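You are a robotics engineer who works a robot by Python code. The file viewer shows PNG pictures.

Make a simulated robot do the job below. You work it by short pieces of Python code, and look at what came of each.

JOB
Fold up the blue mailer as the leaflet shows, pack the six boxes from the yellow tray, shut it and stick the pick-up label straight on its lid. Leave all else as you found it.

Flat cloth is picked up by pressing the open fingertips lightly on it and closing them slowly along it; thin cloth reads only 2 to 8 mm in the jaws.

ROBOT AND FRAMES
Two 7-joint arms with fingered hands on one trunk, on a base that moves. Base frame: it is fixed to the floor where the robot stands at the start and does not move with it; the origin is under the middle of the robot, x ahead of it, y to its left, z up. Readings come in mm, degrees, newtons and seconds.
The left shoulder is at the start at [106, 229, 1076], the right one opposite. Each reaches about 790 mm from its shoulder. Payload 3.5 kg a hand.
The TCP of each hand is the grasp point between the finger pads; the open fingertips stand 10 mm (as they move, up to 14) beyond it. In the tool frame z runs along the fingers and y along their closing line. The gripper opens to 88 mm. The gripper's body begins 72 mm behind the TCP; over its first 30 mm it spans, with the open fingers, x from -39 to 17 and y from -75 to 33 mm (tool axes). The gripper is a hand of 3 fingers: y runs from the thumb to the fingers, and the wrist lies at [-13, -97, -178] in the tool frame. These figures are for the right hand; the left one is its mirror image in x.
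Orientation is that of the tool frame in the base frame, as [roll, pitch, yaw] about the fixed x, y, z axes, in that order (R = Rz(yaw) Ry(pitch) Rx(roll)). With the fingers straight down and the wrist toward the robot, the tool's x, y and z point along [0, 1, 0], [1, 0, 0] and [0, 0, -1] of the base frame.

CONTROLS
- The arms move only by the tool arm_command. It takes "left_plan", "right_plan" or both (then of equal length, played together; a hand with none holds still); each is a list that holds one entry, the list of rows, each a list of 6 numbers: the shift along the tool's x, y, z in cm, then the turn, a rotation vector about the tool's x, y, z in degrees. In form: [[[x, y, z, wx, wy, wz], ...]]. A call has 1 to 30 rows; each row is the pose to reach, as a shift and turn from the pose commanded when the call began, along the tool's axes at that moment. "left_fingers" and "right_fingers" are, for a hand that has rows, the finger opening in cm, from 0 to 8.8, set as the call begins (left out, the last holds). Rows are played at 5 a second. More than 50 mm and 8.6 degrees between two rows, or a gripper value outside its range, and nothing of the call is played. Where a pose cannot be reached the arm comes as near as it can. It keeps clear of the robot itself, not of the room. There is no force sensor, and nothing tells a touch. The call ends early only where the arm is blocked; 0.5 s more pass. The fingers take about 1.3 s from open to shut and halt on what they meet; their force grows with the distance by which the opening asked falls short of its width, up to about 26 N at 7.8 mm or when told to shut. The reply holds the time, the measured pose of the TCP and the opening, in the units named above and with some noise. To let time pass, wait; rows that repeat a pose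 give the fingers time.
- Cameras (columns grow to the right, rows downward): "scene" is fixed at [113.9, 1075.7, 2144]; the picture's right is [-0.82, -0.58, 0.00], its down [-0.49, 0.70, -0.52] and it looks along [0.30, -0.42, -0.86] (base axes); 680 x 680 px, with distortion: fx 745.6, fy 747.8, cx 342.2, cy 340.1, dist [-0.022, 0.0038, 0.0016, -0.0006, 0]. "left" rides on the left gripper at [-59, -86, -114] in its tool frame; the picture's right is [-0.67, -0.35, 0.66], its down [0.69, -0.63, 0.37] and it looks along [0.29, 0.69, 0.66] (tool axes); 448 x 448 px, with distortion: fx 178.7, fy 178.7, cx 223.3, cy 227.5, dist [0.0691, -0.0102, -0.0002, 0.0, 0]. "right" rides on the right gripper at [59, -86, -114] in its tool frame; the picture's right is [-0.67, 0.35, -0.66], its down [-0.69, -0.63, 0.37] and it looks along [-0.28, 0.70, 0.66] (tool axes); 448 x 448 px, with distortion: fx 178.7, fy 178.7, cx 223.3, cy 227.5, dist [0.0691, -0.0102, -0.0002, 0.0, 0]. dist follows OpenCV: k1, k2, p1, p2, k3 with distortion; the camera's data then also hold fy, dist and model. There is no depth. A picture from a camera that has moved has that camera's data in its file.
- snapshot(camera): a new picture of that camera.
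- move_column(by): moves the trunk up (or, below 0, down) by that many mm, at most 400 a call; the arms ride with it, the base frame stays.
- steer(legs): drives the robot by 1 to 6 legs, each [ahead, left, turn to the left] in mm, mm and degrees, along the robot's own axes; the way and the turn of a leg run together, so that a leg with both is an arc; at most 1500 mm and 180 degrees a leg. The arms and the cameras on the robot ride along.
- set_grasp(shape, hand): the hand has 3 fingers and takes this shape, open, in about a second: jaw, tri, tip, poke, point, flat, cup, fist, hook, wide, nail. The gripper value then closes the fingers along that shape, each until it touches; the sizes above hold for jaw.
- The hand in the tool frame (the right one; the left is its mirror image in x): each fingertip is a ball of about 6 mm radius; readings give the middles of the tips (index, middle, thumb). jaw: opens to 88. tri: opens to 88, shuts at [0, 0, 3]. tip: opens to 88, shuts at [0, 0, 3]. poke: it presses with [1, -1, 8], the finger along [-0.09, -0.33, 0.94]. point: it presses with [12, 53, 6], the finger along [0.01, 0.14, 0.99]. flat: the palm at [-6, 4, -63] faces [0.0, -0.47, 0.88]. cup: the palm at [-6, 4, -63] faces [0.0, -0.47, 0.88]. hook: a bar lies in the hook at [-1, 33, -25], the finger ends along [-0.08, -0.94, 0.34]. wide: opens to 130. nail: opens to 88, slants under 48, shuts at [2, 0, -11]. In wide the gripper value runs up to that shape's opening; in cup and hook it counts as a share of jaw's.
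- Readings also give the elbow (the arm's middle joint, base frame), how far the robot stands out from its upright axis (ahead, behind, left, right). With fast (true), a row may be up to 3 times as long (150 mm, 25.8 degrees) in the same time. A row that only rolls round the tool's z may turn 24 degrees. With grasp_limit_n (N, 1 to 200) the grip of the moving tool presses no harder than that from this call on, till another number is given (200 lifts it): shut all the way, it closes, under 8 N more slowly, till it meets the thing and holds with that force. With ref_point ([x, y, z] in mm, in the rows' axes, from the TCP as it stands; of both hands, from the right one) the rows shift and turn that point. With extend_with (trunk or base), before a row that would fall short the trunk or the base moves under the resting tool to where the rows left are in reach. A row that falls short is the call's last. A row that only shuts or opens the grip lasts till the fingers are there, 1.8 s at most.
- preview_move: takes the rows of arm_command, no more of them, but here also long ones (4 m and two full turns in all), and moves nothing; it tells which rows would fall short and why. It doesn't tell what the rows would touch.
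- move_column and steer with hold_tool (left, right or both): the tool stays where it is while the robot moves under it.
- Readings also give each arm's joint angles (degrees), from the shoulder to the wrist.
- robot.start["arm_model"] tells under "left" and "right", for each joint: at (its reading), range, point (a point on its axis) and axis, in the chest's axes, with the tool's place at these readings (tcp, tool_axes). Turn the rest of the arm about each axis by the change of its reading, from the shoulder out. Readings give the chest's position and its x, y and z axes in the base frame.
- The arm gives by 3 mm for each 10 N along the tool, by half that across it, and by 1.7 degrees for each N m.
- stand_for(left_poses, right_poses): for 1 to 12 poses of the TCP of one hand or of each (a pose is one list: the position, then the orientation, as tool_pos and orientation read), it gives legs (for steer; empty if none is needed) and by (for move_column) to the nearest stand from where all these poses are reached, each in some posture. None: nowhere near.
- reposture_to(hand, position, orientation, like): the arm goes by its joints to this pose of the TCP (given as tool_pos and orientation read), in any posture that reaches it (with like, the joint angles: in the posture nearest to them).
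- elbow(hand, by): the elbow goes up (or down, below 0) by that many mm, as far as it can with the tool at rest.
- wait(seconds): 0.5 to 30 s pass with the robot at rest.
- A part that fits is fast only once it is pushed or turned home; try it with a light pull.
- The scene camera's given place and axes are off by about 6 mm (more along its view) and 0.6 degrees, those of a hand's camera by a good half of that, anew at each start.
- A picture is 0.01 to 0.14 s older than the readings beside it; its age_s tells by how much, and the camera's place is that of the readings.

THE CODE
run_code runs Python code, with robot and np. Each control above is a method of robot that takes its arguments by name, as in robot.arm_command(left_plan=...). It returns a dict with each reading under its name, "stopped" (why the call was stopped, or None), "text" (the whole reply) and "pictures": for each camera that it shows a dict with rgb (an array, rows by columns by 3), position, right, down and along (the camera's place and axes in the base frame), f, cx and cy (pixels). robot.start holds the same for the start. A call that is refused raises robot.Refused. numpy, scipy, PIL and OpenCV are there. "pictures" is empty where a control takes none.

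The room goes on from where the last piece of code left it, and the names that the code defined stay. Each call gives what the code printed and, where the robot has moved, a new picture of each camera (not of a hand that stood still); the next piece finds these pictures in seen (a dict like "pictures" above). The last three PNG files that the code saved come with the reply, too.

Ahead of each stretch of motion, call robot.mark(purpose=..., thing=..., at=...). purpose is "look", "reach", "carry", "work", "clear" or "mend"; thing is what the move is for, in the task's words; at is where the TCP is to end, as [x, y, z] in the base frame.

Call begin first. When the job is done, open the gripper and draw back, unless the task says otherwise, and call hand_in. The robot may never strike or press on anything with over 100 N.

Request:
begin()

```text
The code runs in /workdir/runs/start0.
time: 0.0
left_tool_pos: [220.3, 563.3, 1085.7]
left_orientation: [179.9, 0.0, 89.9]
left_finger_gap: 87.5
left_shape: jaw
left_fingertips: [[-4.7, 48.7, 2.4], [8.7, 49.9, 3.0], [0.3, -50.0, 1.1]]
left_joint angles: [151.1, 48.6, 77.4, 107.5, 26.6, 129.0, 5.9]
left_elbow: [280.9, 339.3, 1297.8]
right_tool_pos: [448.0, -316.3, 1022.3]
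right_orientation: [180.0, 0.0, 90.0]
right_finger_gap: 87.5
right_shape: jaw
right_fingertips: [[5.0, 49.0, 1.9], [-8.7, 50.3, 2.9], [0.6, -49.7, 0.6]]
right_joint angles: [72.0, 113.1, -33.0, 131.0, -110.0, 81.7, -153.2]
right_elbow: [132.8, -517.3, 1165.3]
trunk travel left (down, up): [-138.0, 317.0]
robot x, y, heading: [2.4, 4.0, 0.1]
stands out: [512.0, 236.0, 624.0, 591.0]
chest position: [52.8, 0.2, 1054.1]
chest axes: [[0.9646, 0.0, -0.2636], [0.0, 1.0, 0.0], [0.2636, 0.0, 0.9646]]
at 0 s; pictures: scene, right, left
```

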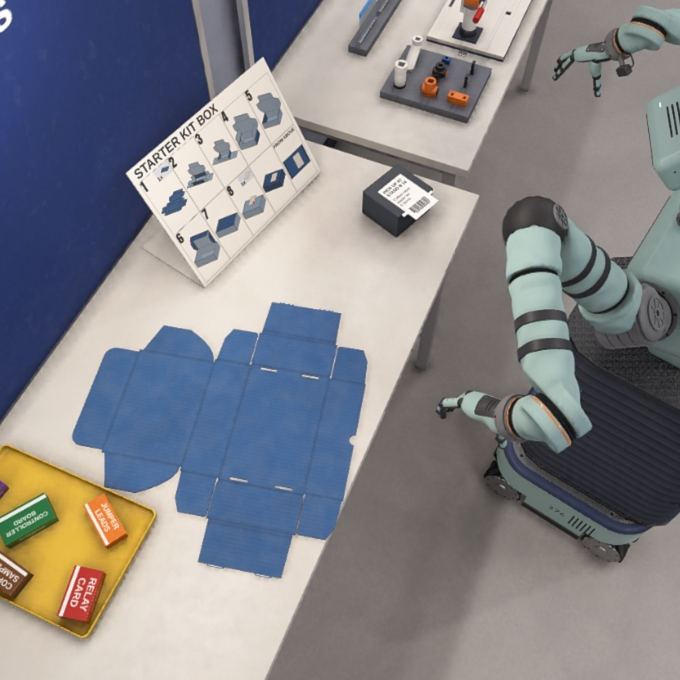

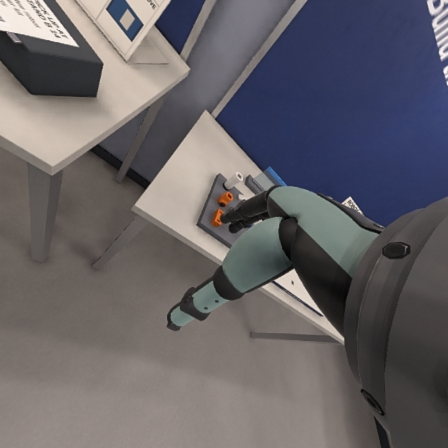

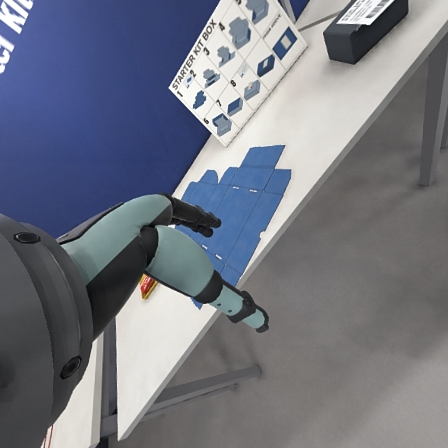

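```python
import cv2, json
from PIL import Image
P=robot.start['pictures']
for k,v in P.items():
    print(k,{a:(b if a!='rgb' else b.shape) for a,b in v.items()})
print(robot.start.keys())
print(robot.start['arm_model'])
def save(a,name): Image.fromarray(a).save(name)
def crop(a,x0,y0,x1,y1,s,name):
    c=cv2.resize(a[y0:y1,x0:x1],None,fx=s,fy=s,interpolation=cv2.INTER_CUBIC); save(c,name); return c
crop(P['scene']['rgb'],110,45,340,295,5,'leaf.png')
crop(P['scene']['rgb'],50,280,400,600,4,'blank.png')
import os; print(os.getcwd(), os.listdir('.'))
```

```text
scene {'position': array([ 113.9, 1075.7, 2144. ]), 'right': array([-0.8179, -0.5754,  0.    ]), 'down': array([-0.4922,  0.6997, -0.5179]), 'along': array([ 0.298 , -0.4236, -0.8554]), 'f': 745.6, 'cx': 342.2, 'cy': 340.1, 'fy': 747.8, 'dist': array([-0.022 ,  0.0038,  0.0016, -0.0006,  0.    ]), 'model': 'radial', 'age_s': 0.04, 'rgb': (680, 680, 3)}
right {'position': array([ 362.1, -257.5, 1133.5]), 'right': array([ 0.3482, -0.67  ,  0.6556]), 'down': array([-0.6287, -0.6856, -0.3668]), 'along': array([ 0.6953, -0.2845, -0.66  ]), 'f': 178.7, 'cx': 223.3, 'cy': 227.5, 'fy': 178.7, 'dist': array([ 0.0691, -0.0102, -0.0002,  0.    ,  0.    ]), 'model': 'radial', 'age_s': 0.024, 'rgb': (448, 448, 3)}
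left {'position': array([ 134.4,  501.4, 1198.4]), 'right': array([-0.3489, -0.6696, -0.6558]), 'down': array([-0.6309,  0.6852, -0.3641]), 'along': array([ 0.6931,  0.2867, -0.6614]), 'f': 178.7, 'cx': 223.3, 'cy': 227.5, 'fy': 178.7, 'dist': array([ 0.0691, -0.0102, -0.0002,  0.    ,  0.    ]), 'model': 'radial', 'age_s': 0.046, 'rgb': (448, 448, 3)}
dict_keys(['stopped', 'text', 'time', 'left_tool_pos', 'left_orientation', 'left_finger_gap', 'left_shape', 'left_fingertips', 'left_joint angles', 'left_elbow', 'right_tool_pos', 'right_orientation', 'right_finger_gap', 'right_shape', 'right_fingertips', 'right_joint angles', 'right_elbow', 'trunk travel left (down, up)', 'robot x, y, heading', 'stands out', 'chest position', 'chest axes', 'pictures', 'arm_model'])
{'left': {'at': [151.13, 48.63, 77.39, 107.47, 26.62, 128.98, 5.94], 'range': [[-66.0, 170.0], [-23.0, 147.0], [-147.0, 147.0], [2.0, 144.0], [-164.0, 164.0], [-164.0, 164.0], [-172.0, 172.0]], 'point': [[36.8, 173.0, 0.6], [46.3, 229.4, 36.3], [83.3, 254.4, 114.8], [157.0, 338.8, 295.7], [115.1, 424.8, 288.1], [10.3, 574.7, 222.5], [53.8, 574.7, 188.9]], 'axis': [[0.0008, -0.9553, -0.2955], [-0.877, -0.1427, 0.4588], [-0.4095, -0.2775, -0.8691], [-0.801, -0.3467, 0.4881], [0.5395, -0.7714, 0.3375], [-0.4509, -0.8613, 0.2344], [-0.7921, 0.0, 0.6103]], 'slides': [False, False, False, False, False, False, False], 'tcp': [150.8, 562.0, 76.7], 'tool_axes': [[0.0, 1.0, -0.0001], [0.9642, 0.0001, 0.2653], [0.2653, -0.0001, -0.9642]]}, 'right': {'at': [71.95, 113.1, -32.98, 130.97, -110.04, 81.66, -153.24], 'range': [[-66.0, 170.0], [-23.0, 147.0], [-147.0, 147.0], [2.0, 144.0], [-164.0, 164.0], [-164.0, 164.0], [-172.0, 172.0]], 'point': [[36.8, -173.0, 0.6], [55.7, -236.3, 13.8], [46.8, -321.3, 43.1], [48.3, -515.8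, 129.3], [120.1, -468.3, 171.5], [246.1, -328.9, 221.3], [289.7, -328.9, 187.8]], 'axis': [[-0.0008, -0.9553, 0.2955], [-0.3072, -0.281, -0.9092], [-0.0988, -0.9408, 0.3241], [-0.6267, 0.3118, 0.7141], [0.6484, 0.717, 0.256], [0.1587, 0.7733, -0.6139], [0.7932, 0.0006, -0.6089]], 'slides': [False, False, False, False, False, False, False], 'tcp': [386.9, -316.1, 75.8], 'tool_axes': [[-0.0008, 1.0, 0.0], [0.9637, 0.0008, 0.2671], [0.2671, 0.0002, -0.9637]]}}
/workdir/runs/start0 ['now.json', '.link', 'leaf.png', '.new', '.mark', 'blank.png', '.shown', 'printed.txt', 'pics']
at 0 s; pictures: leaf.png, blank.png
```

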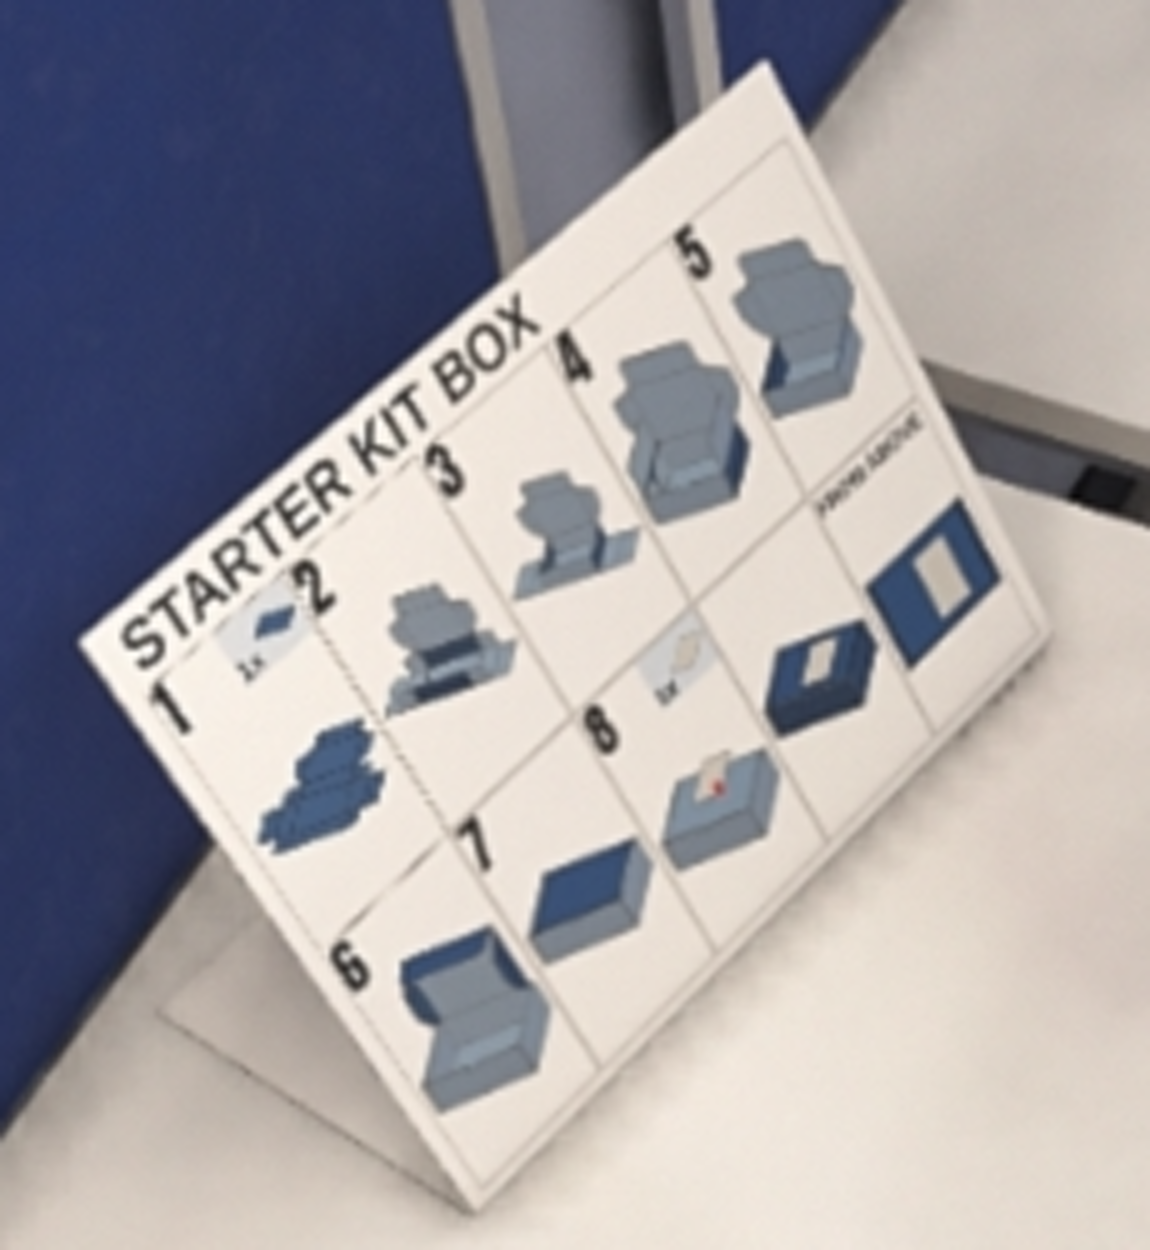

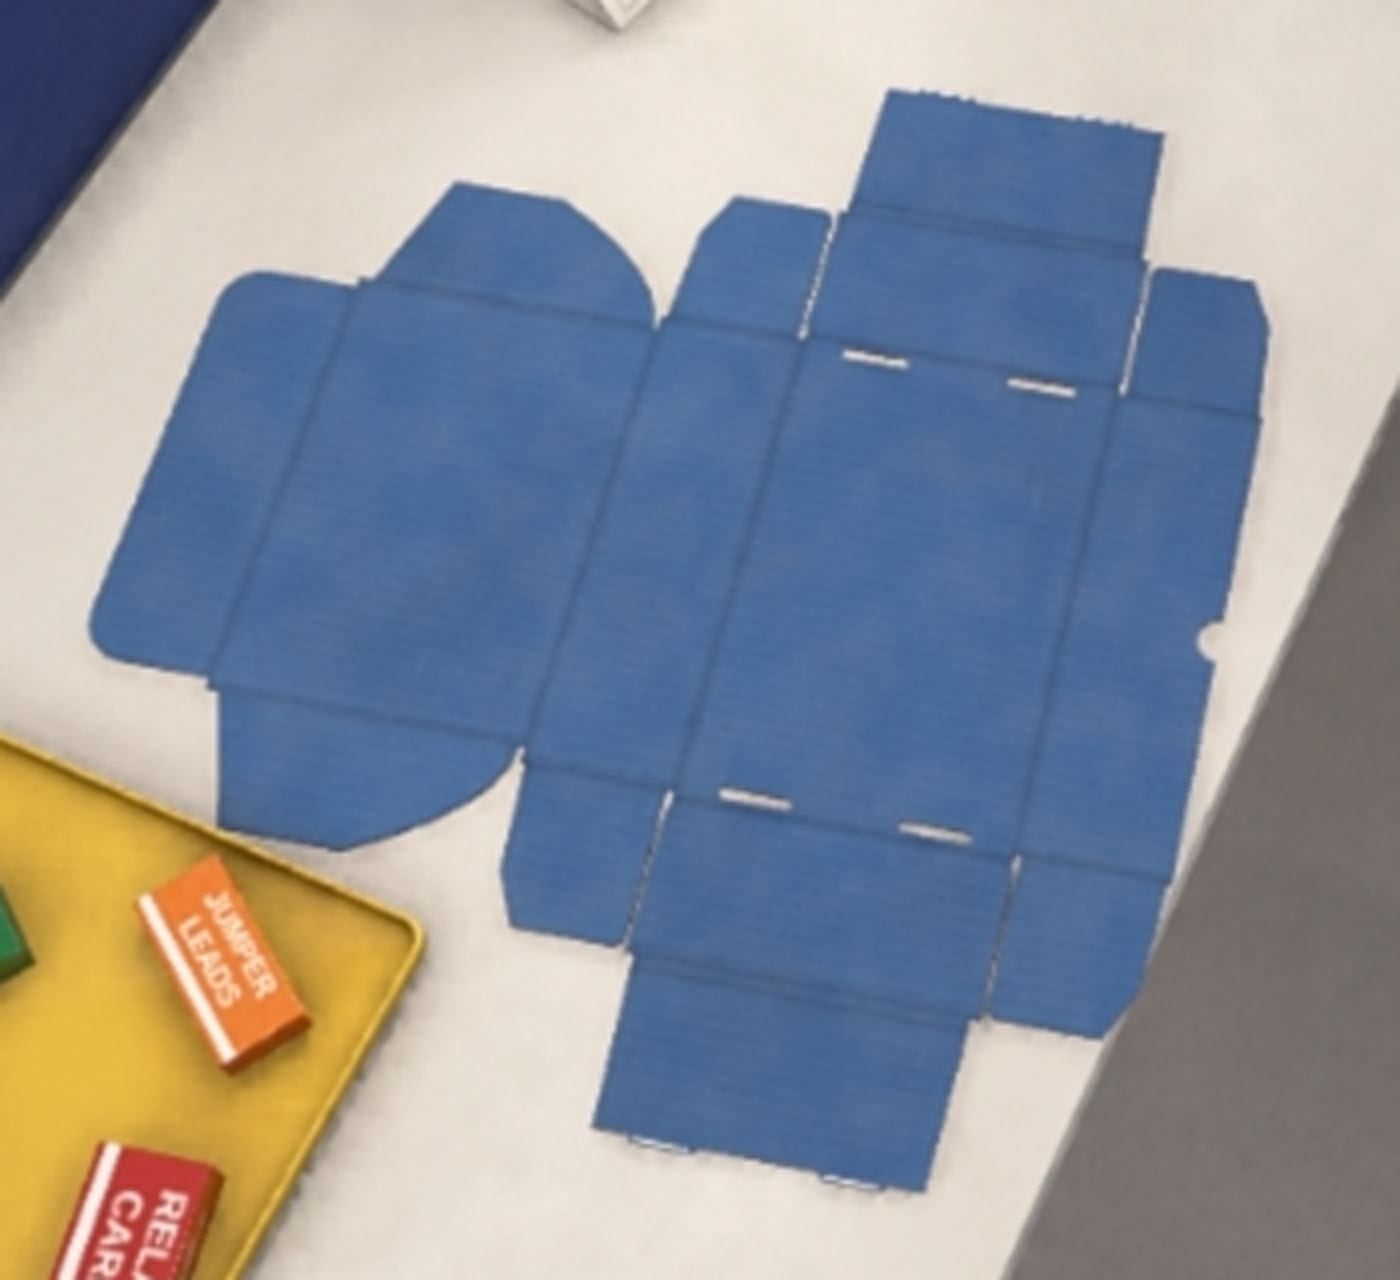

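```python
from scipy.spatial.transform import Rotation as Rot
from scipy.optimize import least_squares
np.set_printoptions(precision=1,suppress=True,linewidth=160)
def Kd(c): return np.array([[c['f'],0,c['cx']],[0,c['fy'],c['cy']],[0,0,1.]]),np.array(c['dist'],float)
def Rc(c): return np.array([c['right'],c['down'],c['along']],float)
def ray(c,uv):
    K,d=Kd(c); p=cv2.undistortPointsIter(np.array(uv,float).reshape(-1,1,2),K,d,None,None,(3,50,1e-9)).reshape(-1,2)
    v=np.c_[p,np.ones(len(p))]@Rc(c); return v/np.linalg.norm(v,axis=1)[:,None]
def proj(c,X):
    X=np.array(X,float).reshape(-1,3); q=(X-c['position'])@Rc(c).T
    x=q[:,0]/q[:,2];y=q[:,1]/q[:,2];k1,k2,p1,p2,k3=c['dist'];r2=x*x+y*y;s=1+k1*r2+k2*r2**2+k3*r2**3
    xd=x*s+2*p1*x*y+p2*(r2+2*x*x); yd=y*s+p1*(r2+2*y*y)+2*p2*x*y
    return np.c_[c['f']*xd+c['cx'],c['fy']*yd+c['cy']]
def onz(c,uv,z):
    v=ray(c,uv); t=(z-c['position'][2])/v[:,2]; return c['position']+v*t[:,None]
def tri(obs):
    A=np.zeros((3,3));b=np.zeros(3)
    for c,uv in obs:
        v=ray(c,uv)[0];M=np.eye(3)-np.outer(v,v);A+=M;b+=M@c['position']
    X=np.linalg.solve(A,b); return X,[float(np.linalg.norm(proj(c,X)[0]-uv)) for c,uv in obs]
def snap(cam,n=1):
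    ims=[robot.snapshot(camera=cam)['pictures'][cam] for i in range(n)]
    c=dict(ims[-1]); c['rgb']=np.mean([i['rgb'] for i in ims],0).round().astype(np.uint8)
    for k in('position','right','down','along'): c[k]=np.mean([i[k] for i in ims],0)
    return c
S0=snap('scene',6);L0=snap('left',6);R0=snap('right',6)
def gcrop(a,x0,y0,x1,y1,s,name,step=10,pts=None):
    c=cv2.resize(a[y0:y1,x0:x1],None,fx=s,fy=s,interpolation=cv2.INTER_CUBIC).copy()
    for x in range((x0//step+1)*step,x1,step):
        X=int((x-x0+.5)*s); cv2.line(c,(X,0),(X,8),(255,0,0),1)
        if x%(2*step)==0: cv2.putText(c,str(x),(X-12,20),0,.4,(255,0,0),1)
    for y in range((y0//step+1)*step,y1,step):
        Y=int((y-y0+.5)*s); cv2.line(c,(0,Y),(8,Y),(255,0,0),1)
        if y%(2*step)==0: cv2.putText(c,str(y),(10,Y+4),0,.4,(255,0,0),1)
    if pts is not None:
        for p in pts: cv2.circle(c,(int((p[0]-x0+.5)*s),int((p[1]-y0+.5)*s)),3,(255,0,255),-1)
    save(c,name); return c
gcrop(L0['rgb'],130,0,448,320,4,'l0.png')
gcrop(R0['rgb'],0,0,250,250,4,'r0.png')
gcrop(S0['rgb'],330,140,490,260,7,'s0.png')
```

```text
at 0 s; pictures: l0.png, r0.png, s0.png
```

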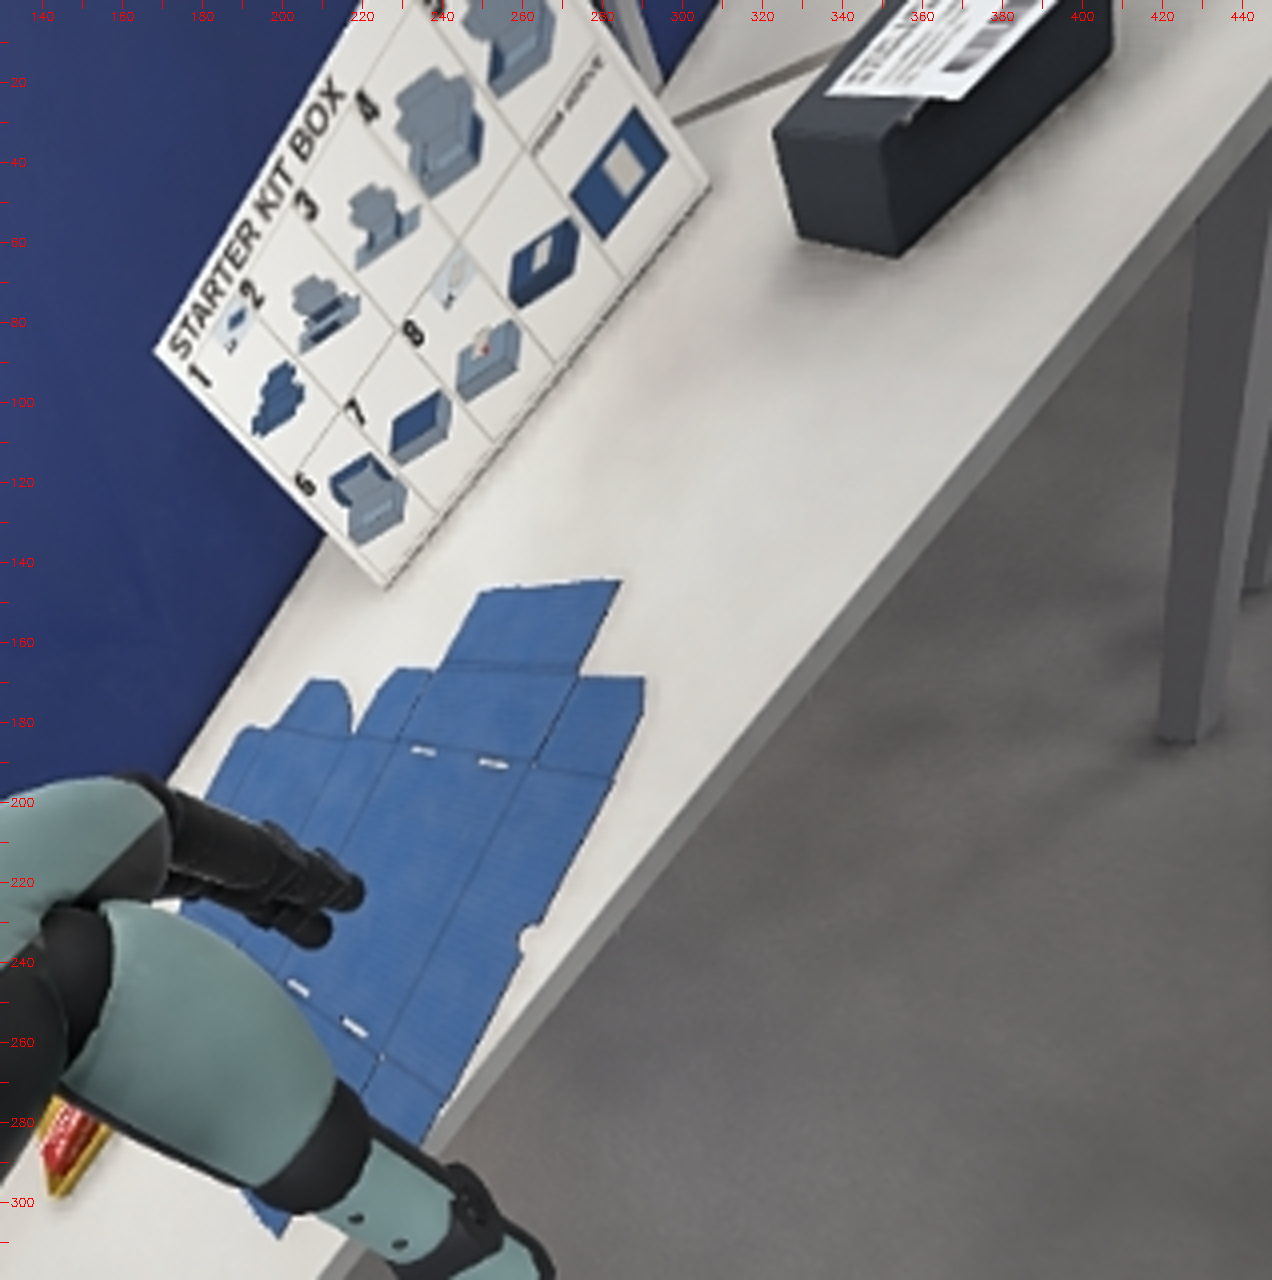

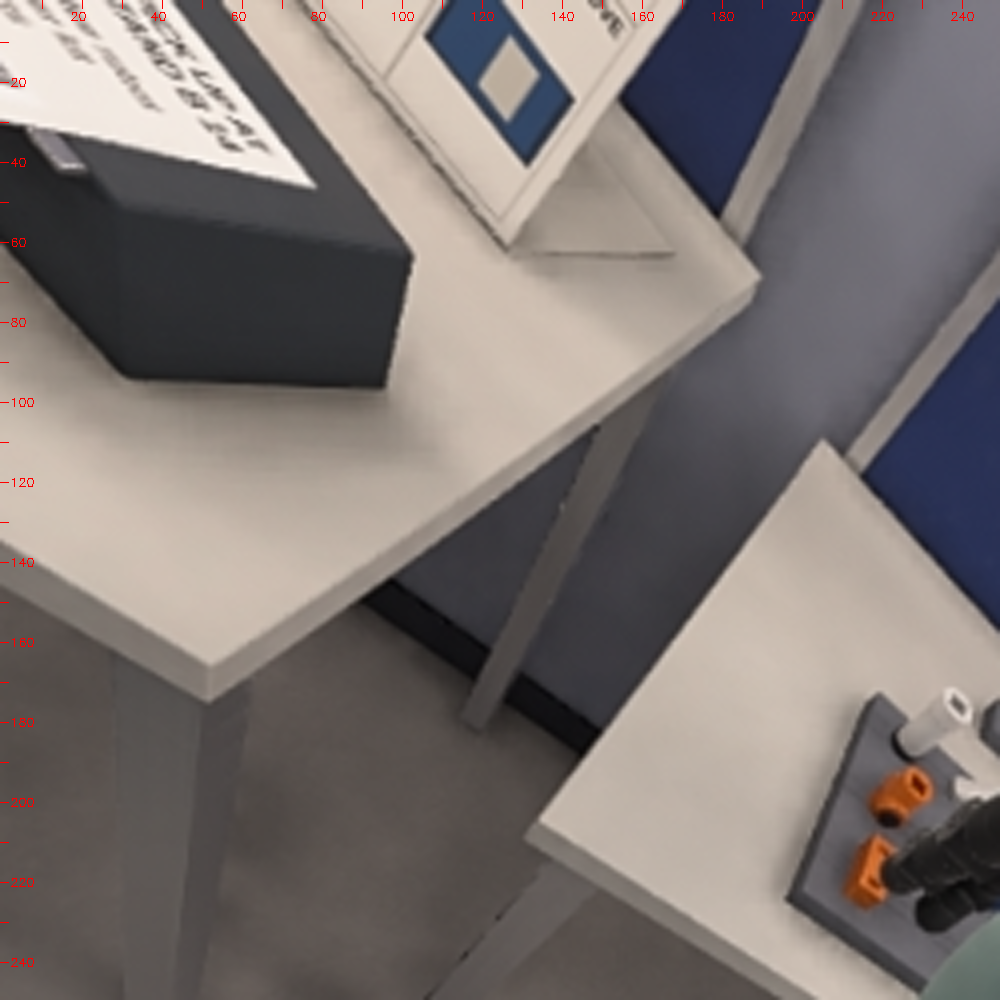

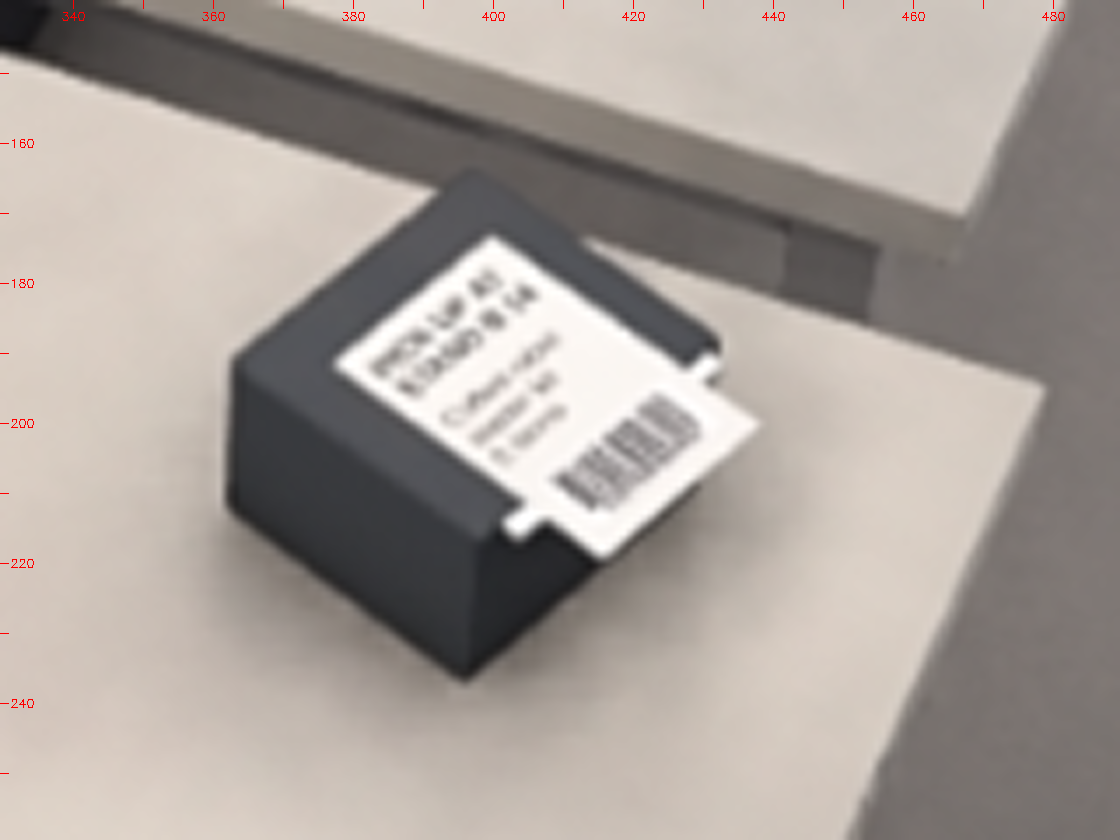

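```python
obs={'c1':[(S0,(271.6,302.4)),(L0,(249.9,147.6))],'c2':[(S0,(340.6,312.9)),(L0,(285.1,144.6))],
's1':[(S0,(268.4,369.4)),(L0,(235.6,187.1))],'s2':[(S0,(310.1,376.4)),(L0,(252.9,190.4))],
's3':[(S0,(238.4,479.4)),(L0,(204.1,246.9))],'s4':[(S0,(283.6,487.6)),(L0,(218.4,256.1))],
'tc':[(S0,(479,194.6)),(R0,(52.1,165.9))],'lr':[(S0,(320,171)),(L0,(307.4,46.4)),(R0,(126.9,61.4))],
'll':[(S0,(204.8,287)),(L0,(226.1,146.9))],
'lab1':[(S0,(399.6,173.2)),(R0,(78.5,46.3))],'lab2':[(S0,(377.2,191.3)),(L0,(335.8,23))],'lab3':[(S0,(415.5,219.5)),(L0,(369.5,24.5))],
'ltl':[(S0,(125.3,173)),(L0,(167.8,87.3))]}
for k,o in obs.items(): print(k,*tri(o))
```

```text
c1 [764.7 420.5 791.8] [1.7602222350732495, 1.1825110777548753]
c2 [626.4 355.2 790.6] [1.5907253267197141, 1.32364339283354]
s1 [667.  555.2 791.5] [1.760364836899079, 1.0530221784400842]
s2 [586.5 519.  792. ] [1.8049507720266478, 1.1893446673958035]
s3 [563.6 776.8 794.9] [2.573114384013965, 1.3656511759002845]
s4 [484.7 739.  794.3] [1.829926934656578, 1.085081775588544]
tc [ 537.7 -100.2  808.2] [3.045175435157582, 5.6124880529756345]
lr [891.2  61.6 804.3] [4.655121953234862, 2.501639936936241, 2.6683546261014843]
ll [909.5 474.7 793.6] [2.078363204684154, 1.1960686583431885]
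lab1 [695.   15.4 880.6] [3.549170848338917, 5.19801223671458]
lab2 [722.   76.9 865.7] [1.4878598310657347, 2.2976048401019047]
lab3 [607.3  93.7 862.8] [1.0838435701758404, 2.020927676532969]
ltl [1059.4  476.1 1061.5] [2.1398251291812787, 1.4414798888324303]
at 0 s; pictures: none, as the robot has not moved
```

```python
def ortho(c,z,x0,x1,y0,y1,s=1.0,name='o.png',grid=50,T=None):
    # image up = +x, image left = +y
    xs=np.arange(x1,x0,-1/s); ys=np.arange(y1,y0,-1/s)
    X,Y=np.meshgrid(xs,ys,indexing='ij'); Pn=np.c_[X.ravel(),Y.ravel(),np.full(X.size,z)]
    if T is not None: Pn=Pn@T[:3,:3].T+T[:3,3]
    uv=proj(c,Pn); bad=((Pn-c['position'])@c['along'])<5; uv[bad]=-10
    uv=uv.astype(np.float32).reshape(X.shape+(2,))
    im=cv2.remap(c['rgb'],uv[...,0],uv[...,1],cv2.INTER_CUBIC).copy()
    if grid:
        for x in range(int(np.ceil(x0/grid))*grid,int(x1)+1,grid):
            r=int(round((x1-x)*s)); cv2.line(im,(0,r),(10,r),(255,0,0),1); cv2.putText(im,str(x),(12,r+4),0,.4,(255,0,0),1)
            for y in range(int(np.ceil(y0/grid))*grid,int(y1)+1,grid):
                cv2.circle(im,(int(round((y1-y)*s)),r),1,(255,0,0),-1)
        for y in range(int(np.ceil(y0/grid))*grid,int(y1)+1,grid):
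            q=int(round((y1-y)*s)); cv2.line(im,(q,0),(q,10),(255,0,0),1); cv2.putText(im,str(y),(q-12,22),0,.4,(255,0,0),1)
    if name: save(im,name)
    return im
ortho(S0,793,300,1150,-150,1350,1.0,'o.png')
src=np.float32([[125.3,173],[262.8,56.5],[320,171],[204.8,287]]); dst=np.float32([[0,0],[1400,0],[1400,990],[0,990]])
save(cv2.warpPerspective(S0['rgb'],cv2.getPerspectiveTransform(src,dst),(1400,990),flags=cv2.INTER_LANCZOS4),'leaf.png')
```

```text
at 0 s; pictures: o.png, leaf.png
```

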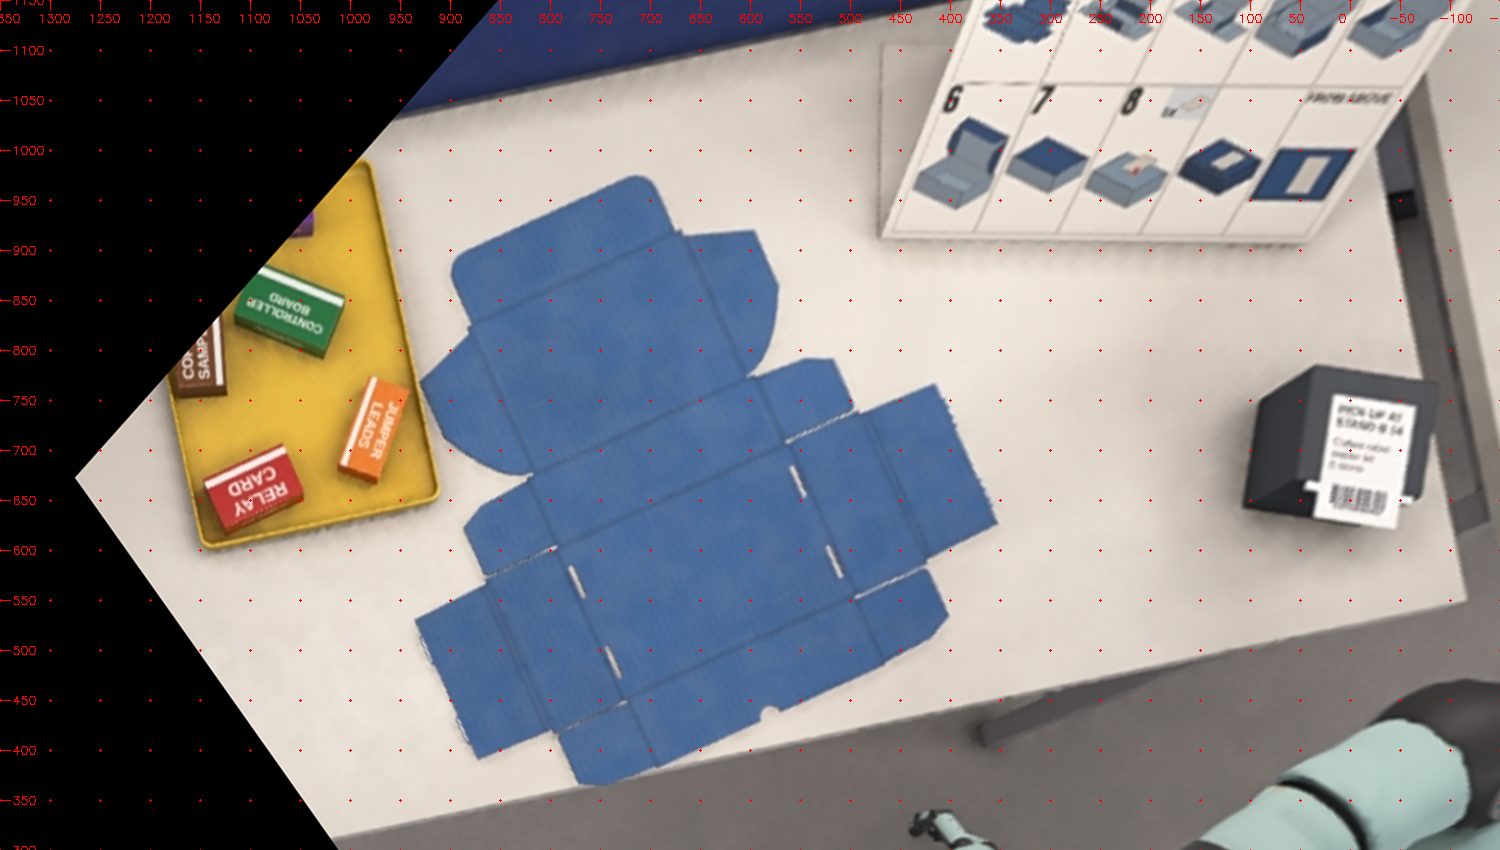

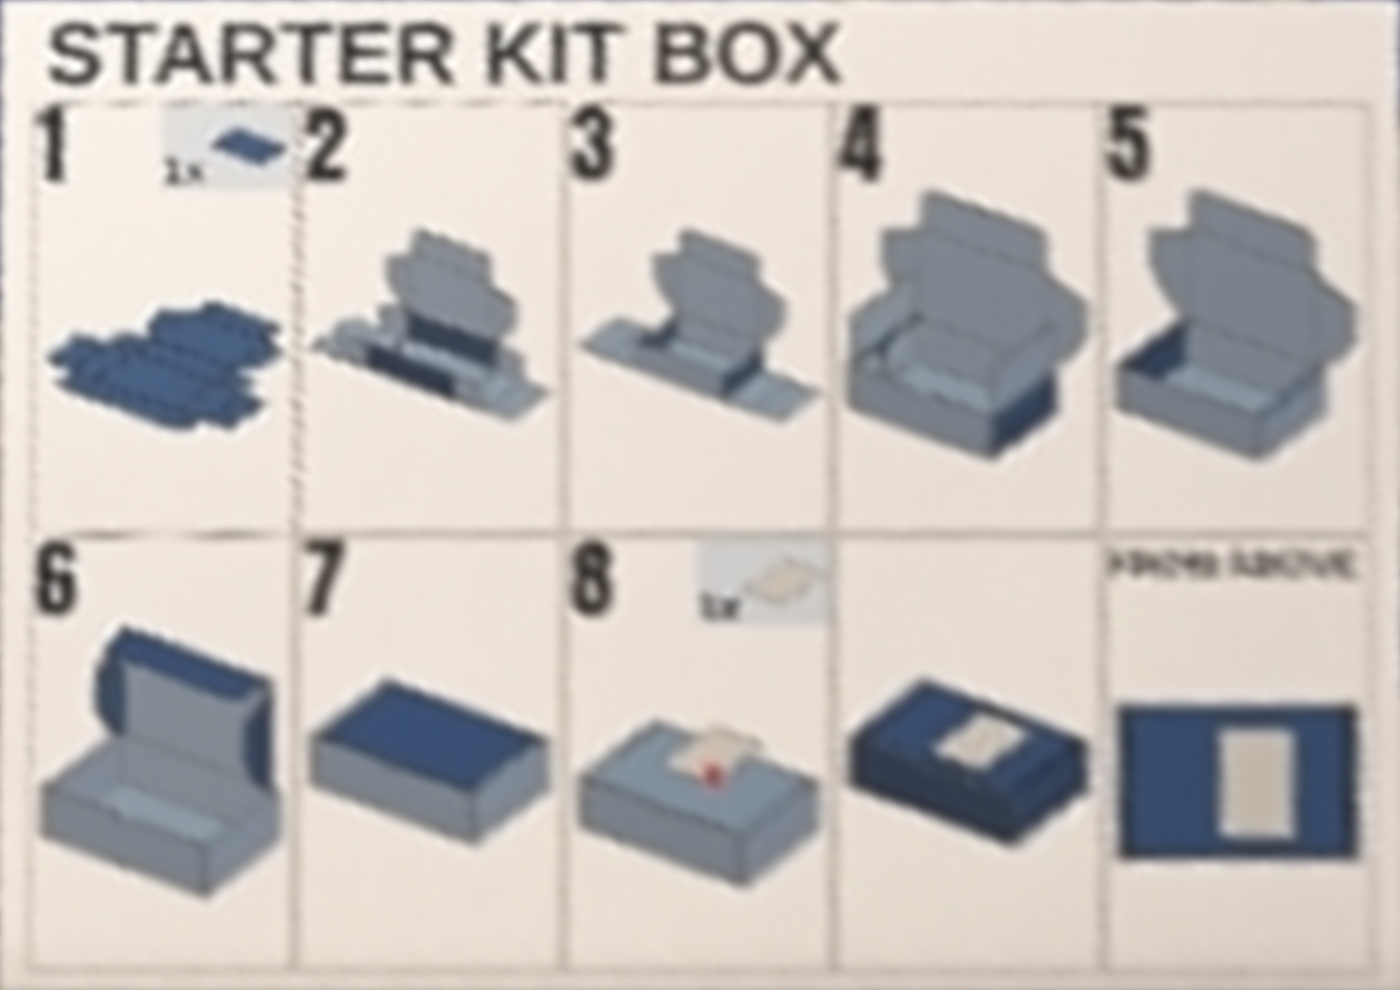

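```python
obs={'earFR1':[(S0,(338.9,346.6)),(L0,(274.9,168.9))],'earFR2':[(S0,(363.4,350.1)),(L0,(290.6,169.4))],
'earFR3':[(S0,(367.1,360.9)),(L0,(290.6,177.6))],'n1':[(S0,(355.6,434.9)),(L0,(264.9,230.6))],'n2':[(S0,(353.1,444.9)),(L0,(260.4,238.4))],
'df1':[(S0,(163.9,325.1)),(L0,(207.4,169.6))],'df2':[(S0,(190.9,329.6)),(L0,(213.9,169.9))],'be':[(S0,(233.9,328.9)),(L0,(229.6,166.9))],
'lidc':[(S0,(139.6,349.4)),(L0,(197.4,181.6))],'fwc':[(S0,(364.9,384.2)),(L0,(283.1,194.2))],'inL':[(S0,(281.1,577.6)),(L0,(199.4,309))]}
for k,o in obs.items(): print(k,*tri(o))
gcrop(S0['rgb'],420,0,680,600,2.4,'s0.png',20)
T=np.eye(4);T[:3,:3]=Rot.from_euler('z',23.8,degrees=True).as_matrix();T[:3,3]=[577,643,0]
ortho(S0,793,-180,420,-310,310,2.2,'o.png',20,T)
```

```text
earFR1 [578.6 428.4 794.7] [1.730901786443708, 1.3141506909734892]
earFR2 [532.5 404.6 792. ] [1.8139124118988574, 1.4863244326208953]
earFR3 [511.5 421.4 790.7] [2.025050634734306, 1.6307697961430627]
n1 [436.  570.9 791.2] [1.5287864940867333, 1.0923719915960082]
n2 [426.2 592.9 794. ] [2.2164349433159254, 1.5675986752873379]
df1 [915.2 602.  792.9] [2.874660963846823, 1.4263679879933329]
df2 [858.4 578.1 797.3] [2.5030328129733994, 1.3121561054601607]
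be [788.1 521.3 790.8] [2.356568135438591, 1.3583429847762518]
lidc [915.9 676.1 793.2] [2.8664241880557197, 1.3271625513050263]
fwc [484.6 468.2 791.8] [1.4154169279610591, 1.0910653693595675]
inL [386.4 873.4 795.7] [1.989579151881167, 1.2658027314767304]
at 0 s; pictures: s0.png, o.png
```

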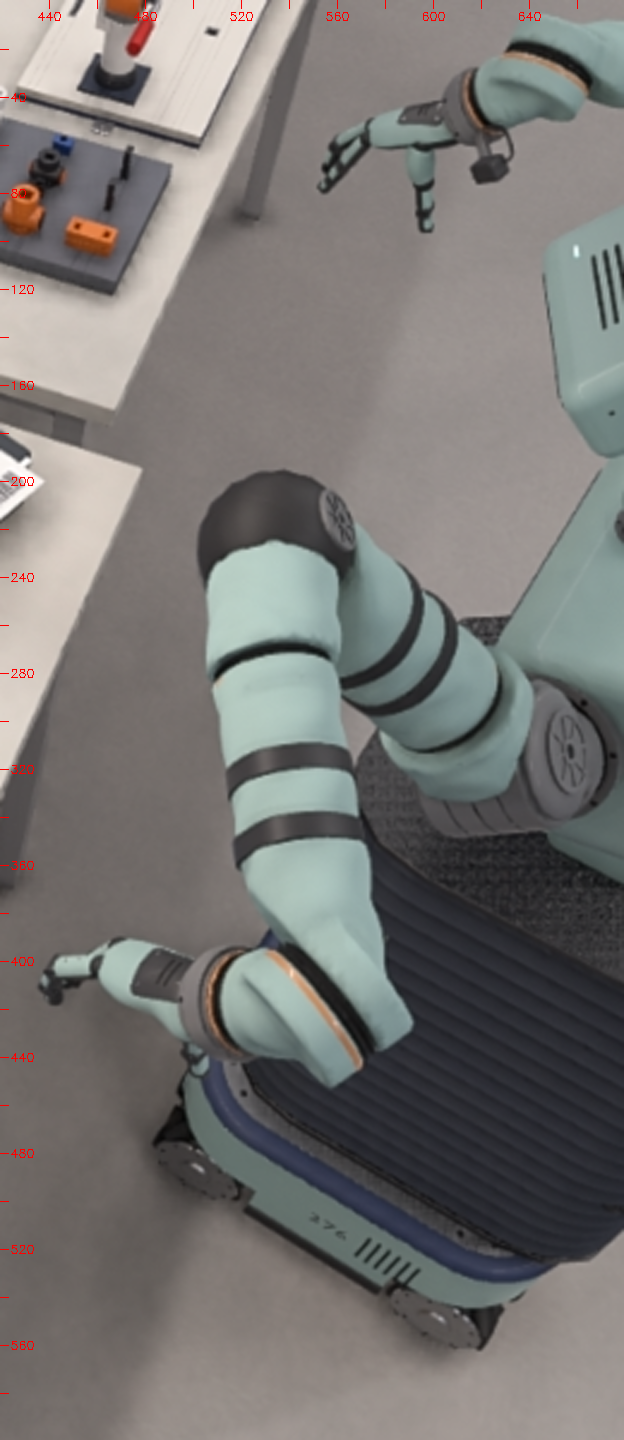

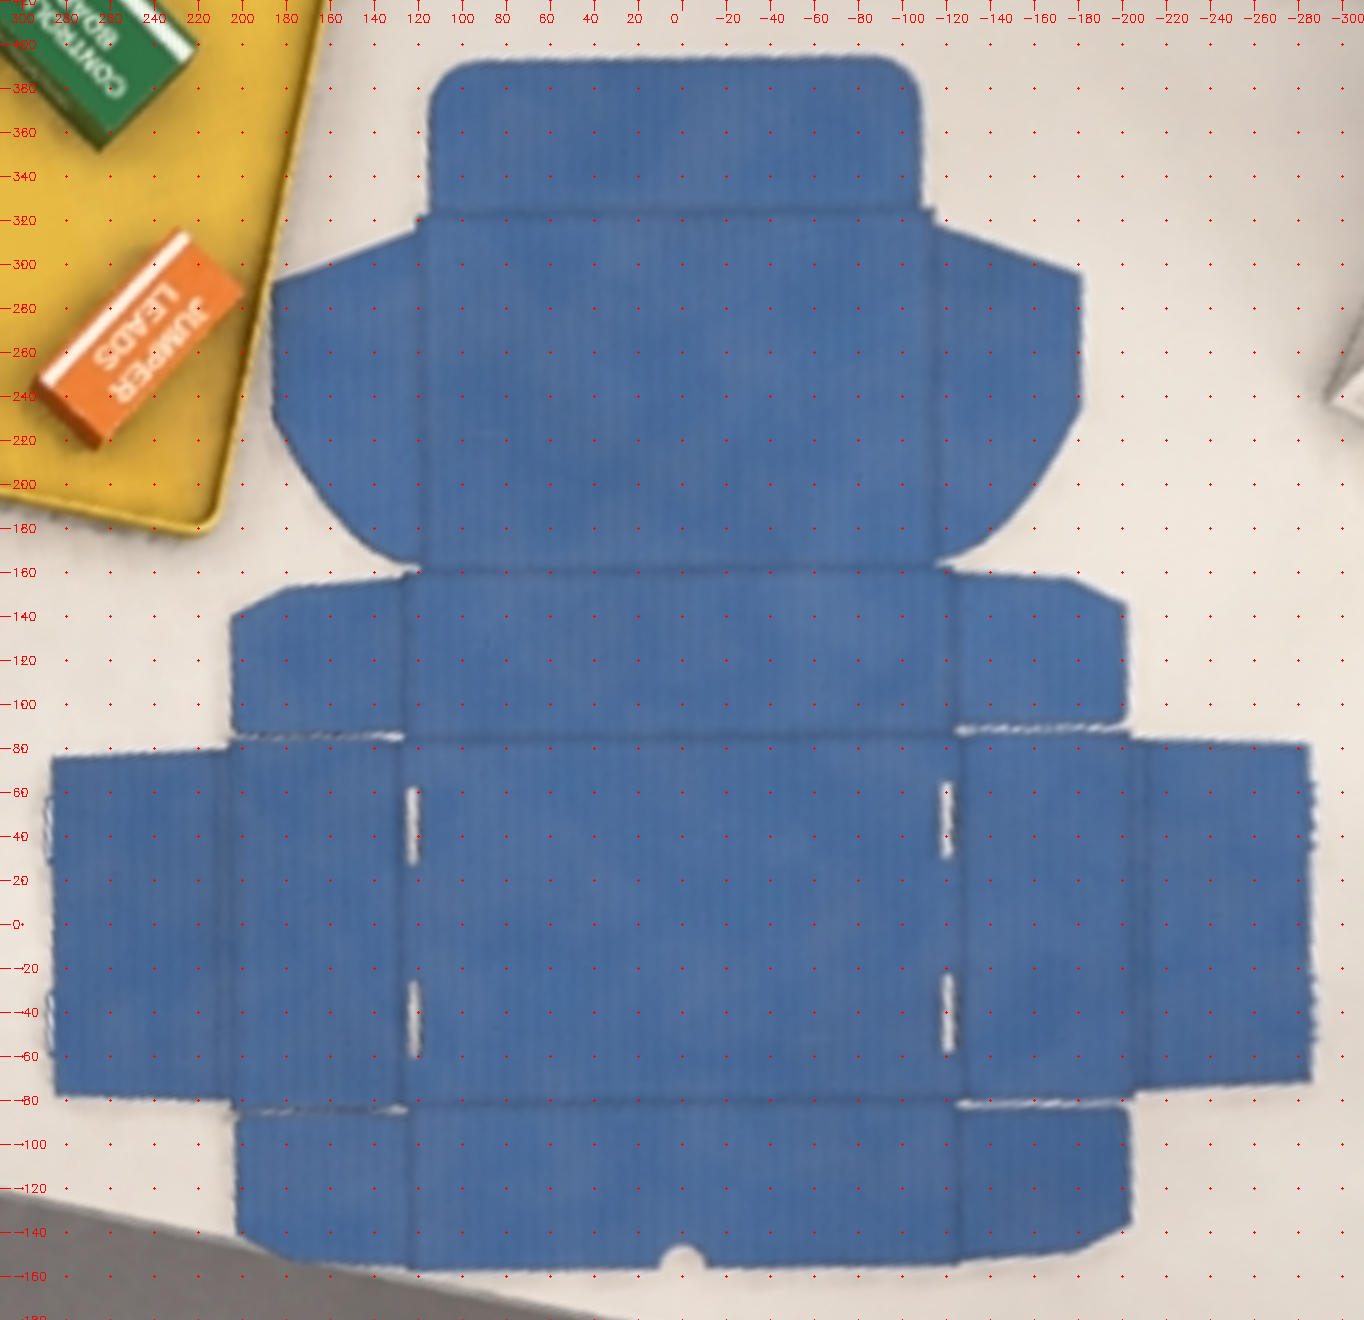

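```python
def Rof(o): return Rot.from_euler('xyz',o,degrees=True).as_matrix()
st=robot.start
pR=np.array(st['right_tool_pos']);RR=Rof(st['right_orientation'])
tp=[pR+RR@np.array(t) for t in st['right_fingertips']]+[pR,pR+RR@np.array([-13,-97,-178]),pR+RR@np.array([59,-86,-114]),pR+RR@np.array([-6,4,-63])]
gcrop(S0['rgb'],540,0,680,110,9,'s0.png',10,proj(S0,tp))
gcrop(R0['rgb'],150,160,448,448,4,'r0.png',10,proj(R0,tp[:4]+tp[6:]))
print(onz(S0,[(503,487),(603,550)],50))
print(onz(S0,[(500,455),(510,440)],150))
print(onz(S0,[(479,194.6),(265,680),(0,421),(140,240)],793))
print(onz(S0,[(424,368)],0))
```

```text
[[ 167.6  178.    50. ]
 [-153.4  178.9   50. ]]
[[218.4 141.7 150. ]
 [217.1  84.2 150. ]]
[[ 550.2 -117.1  793. ]
 [ 310.2 1019.8  793. ]
 [1035.   952.9  793. ]
 [1121.9  454.7  793. ]]
[[579.3 -53.4   0. ]]
at 0 s; pictures: s0.png, r0.png
```

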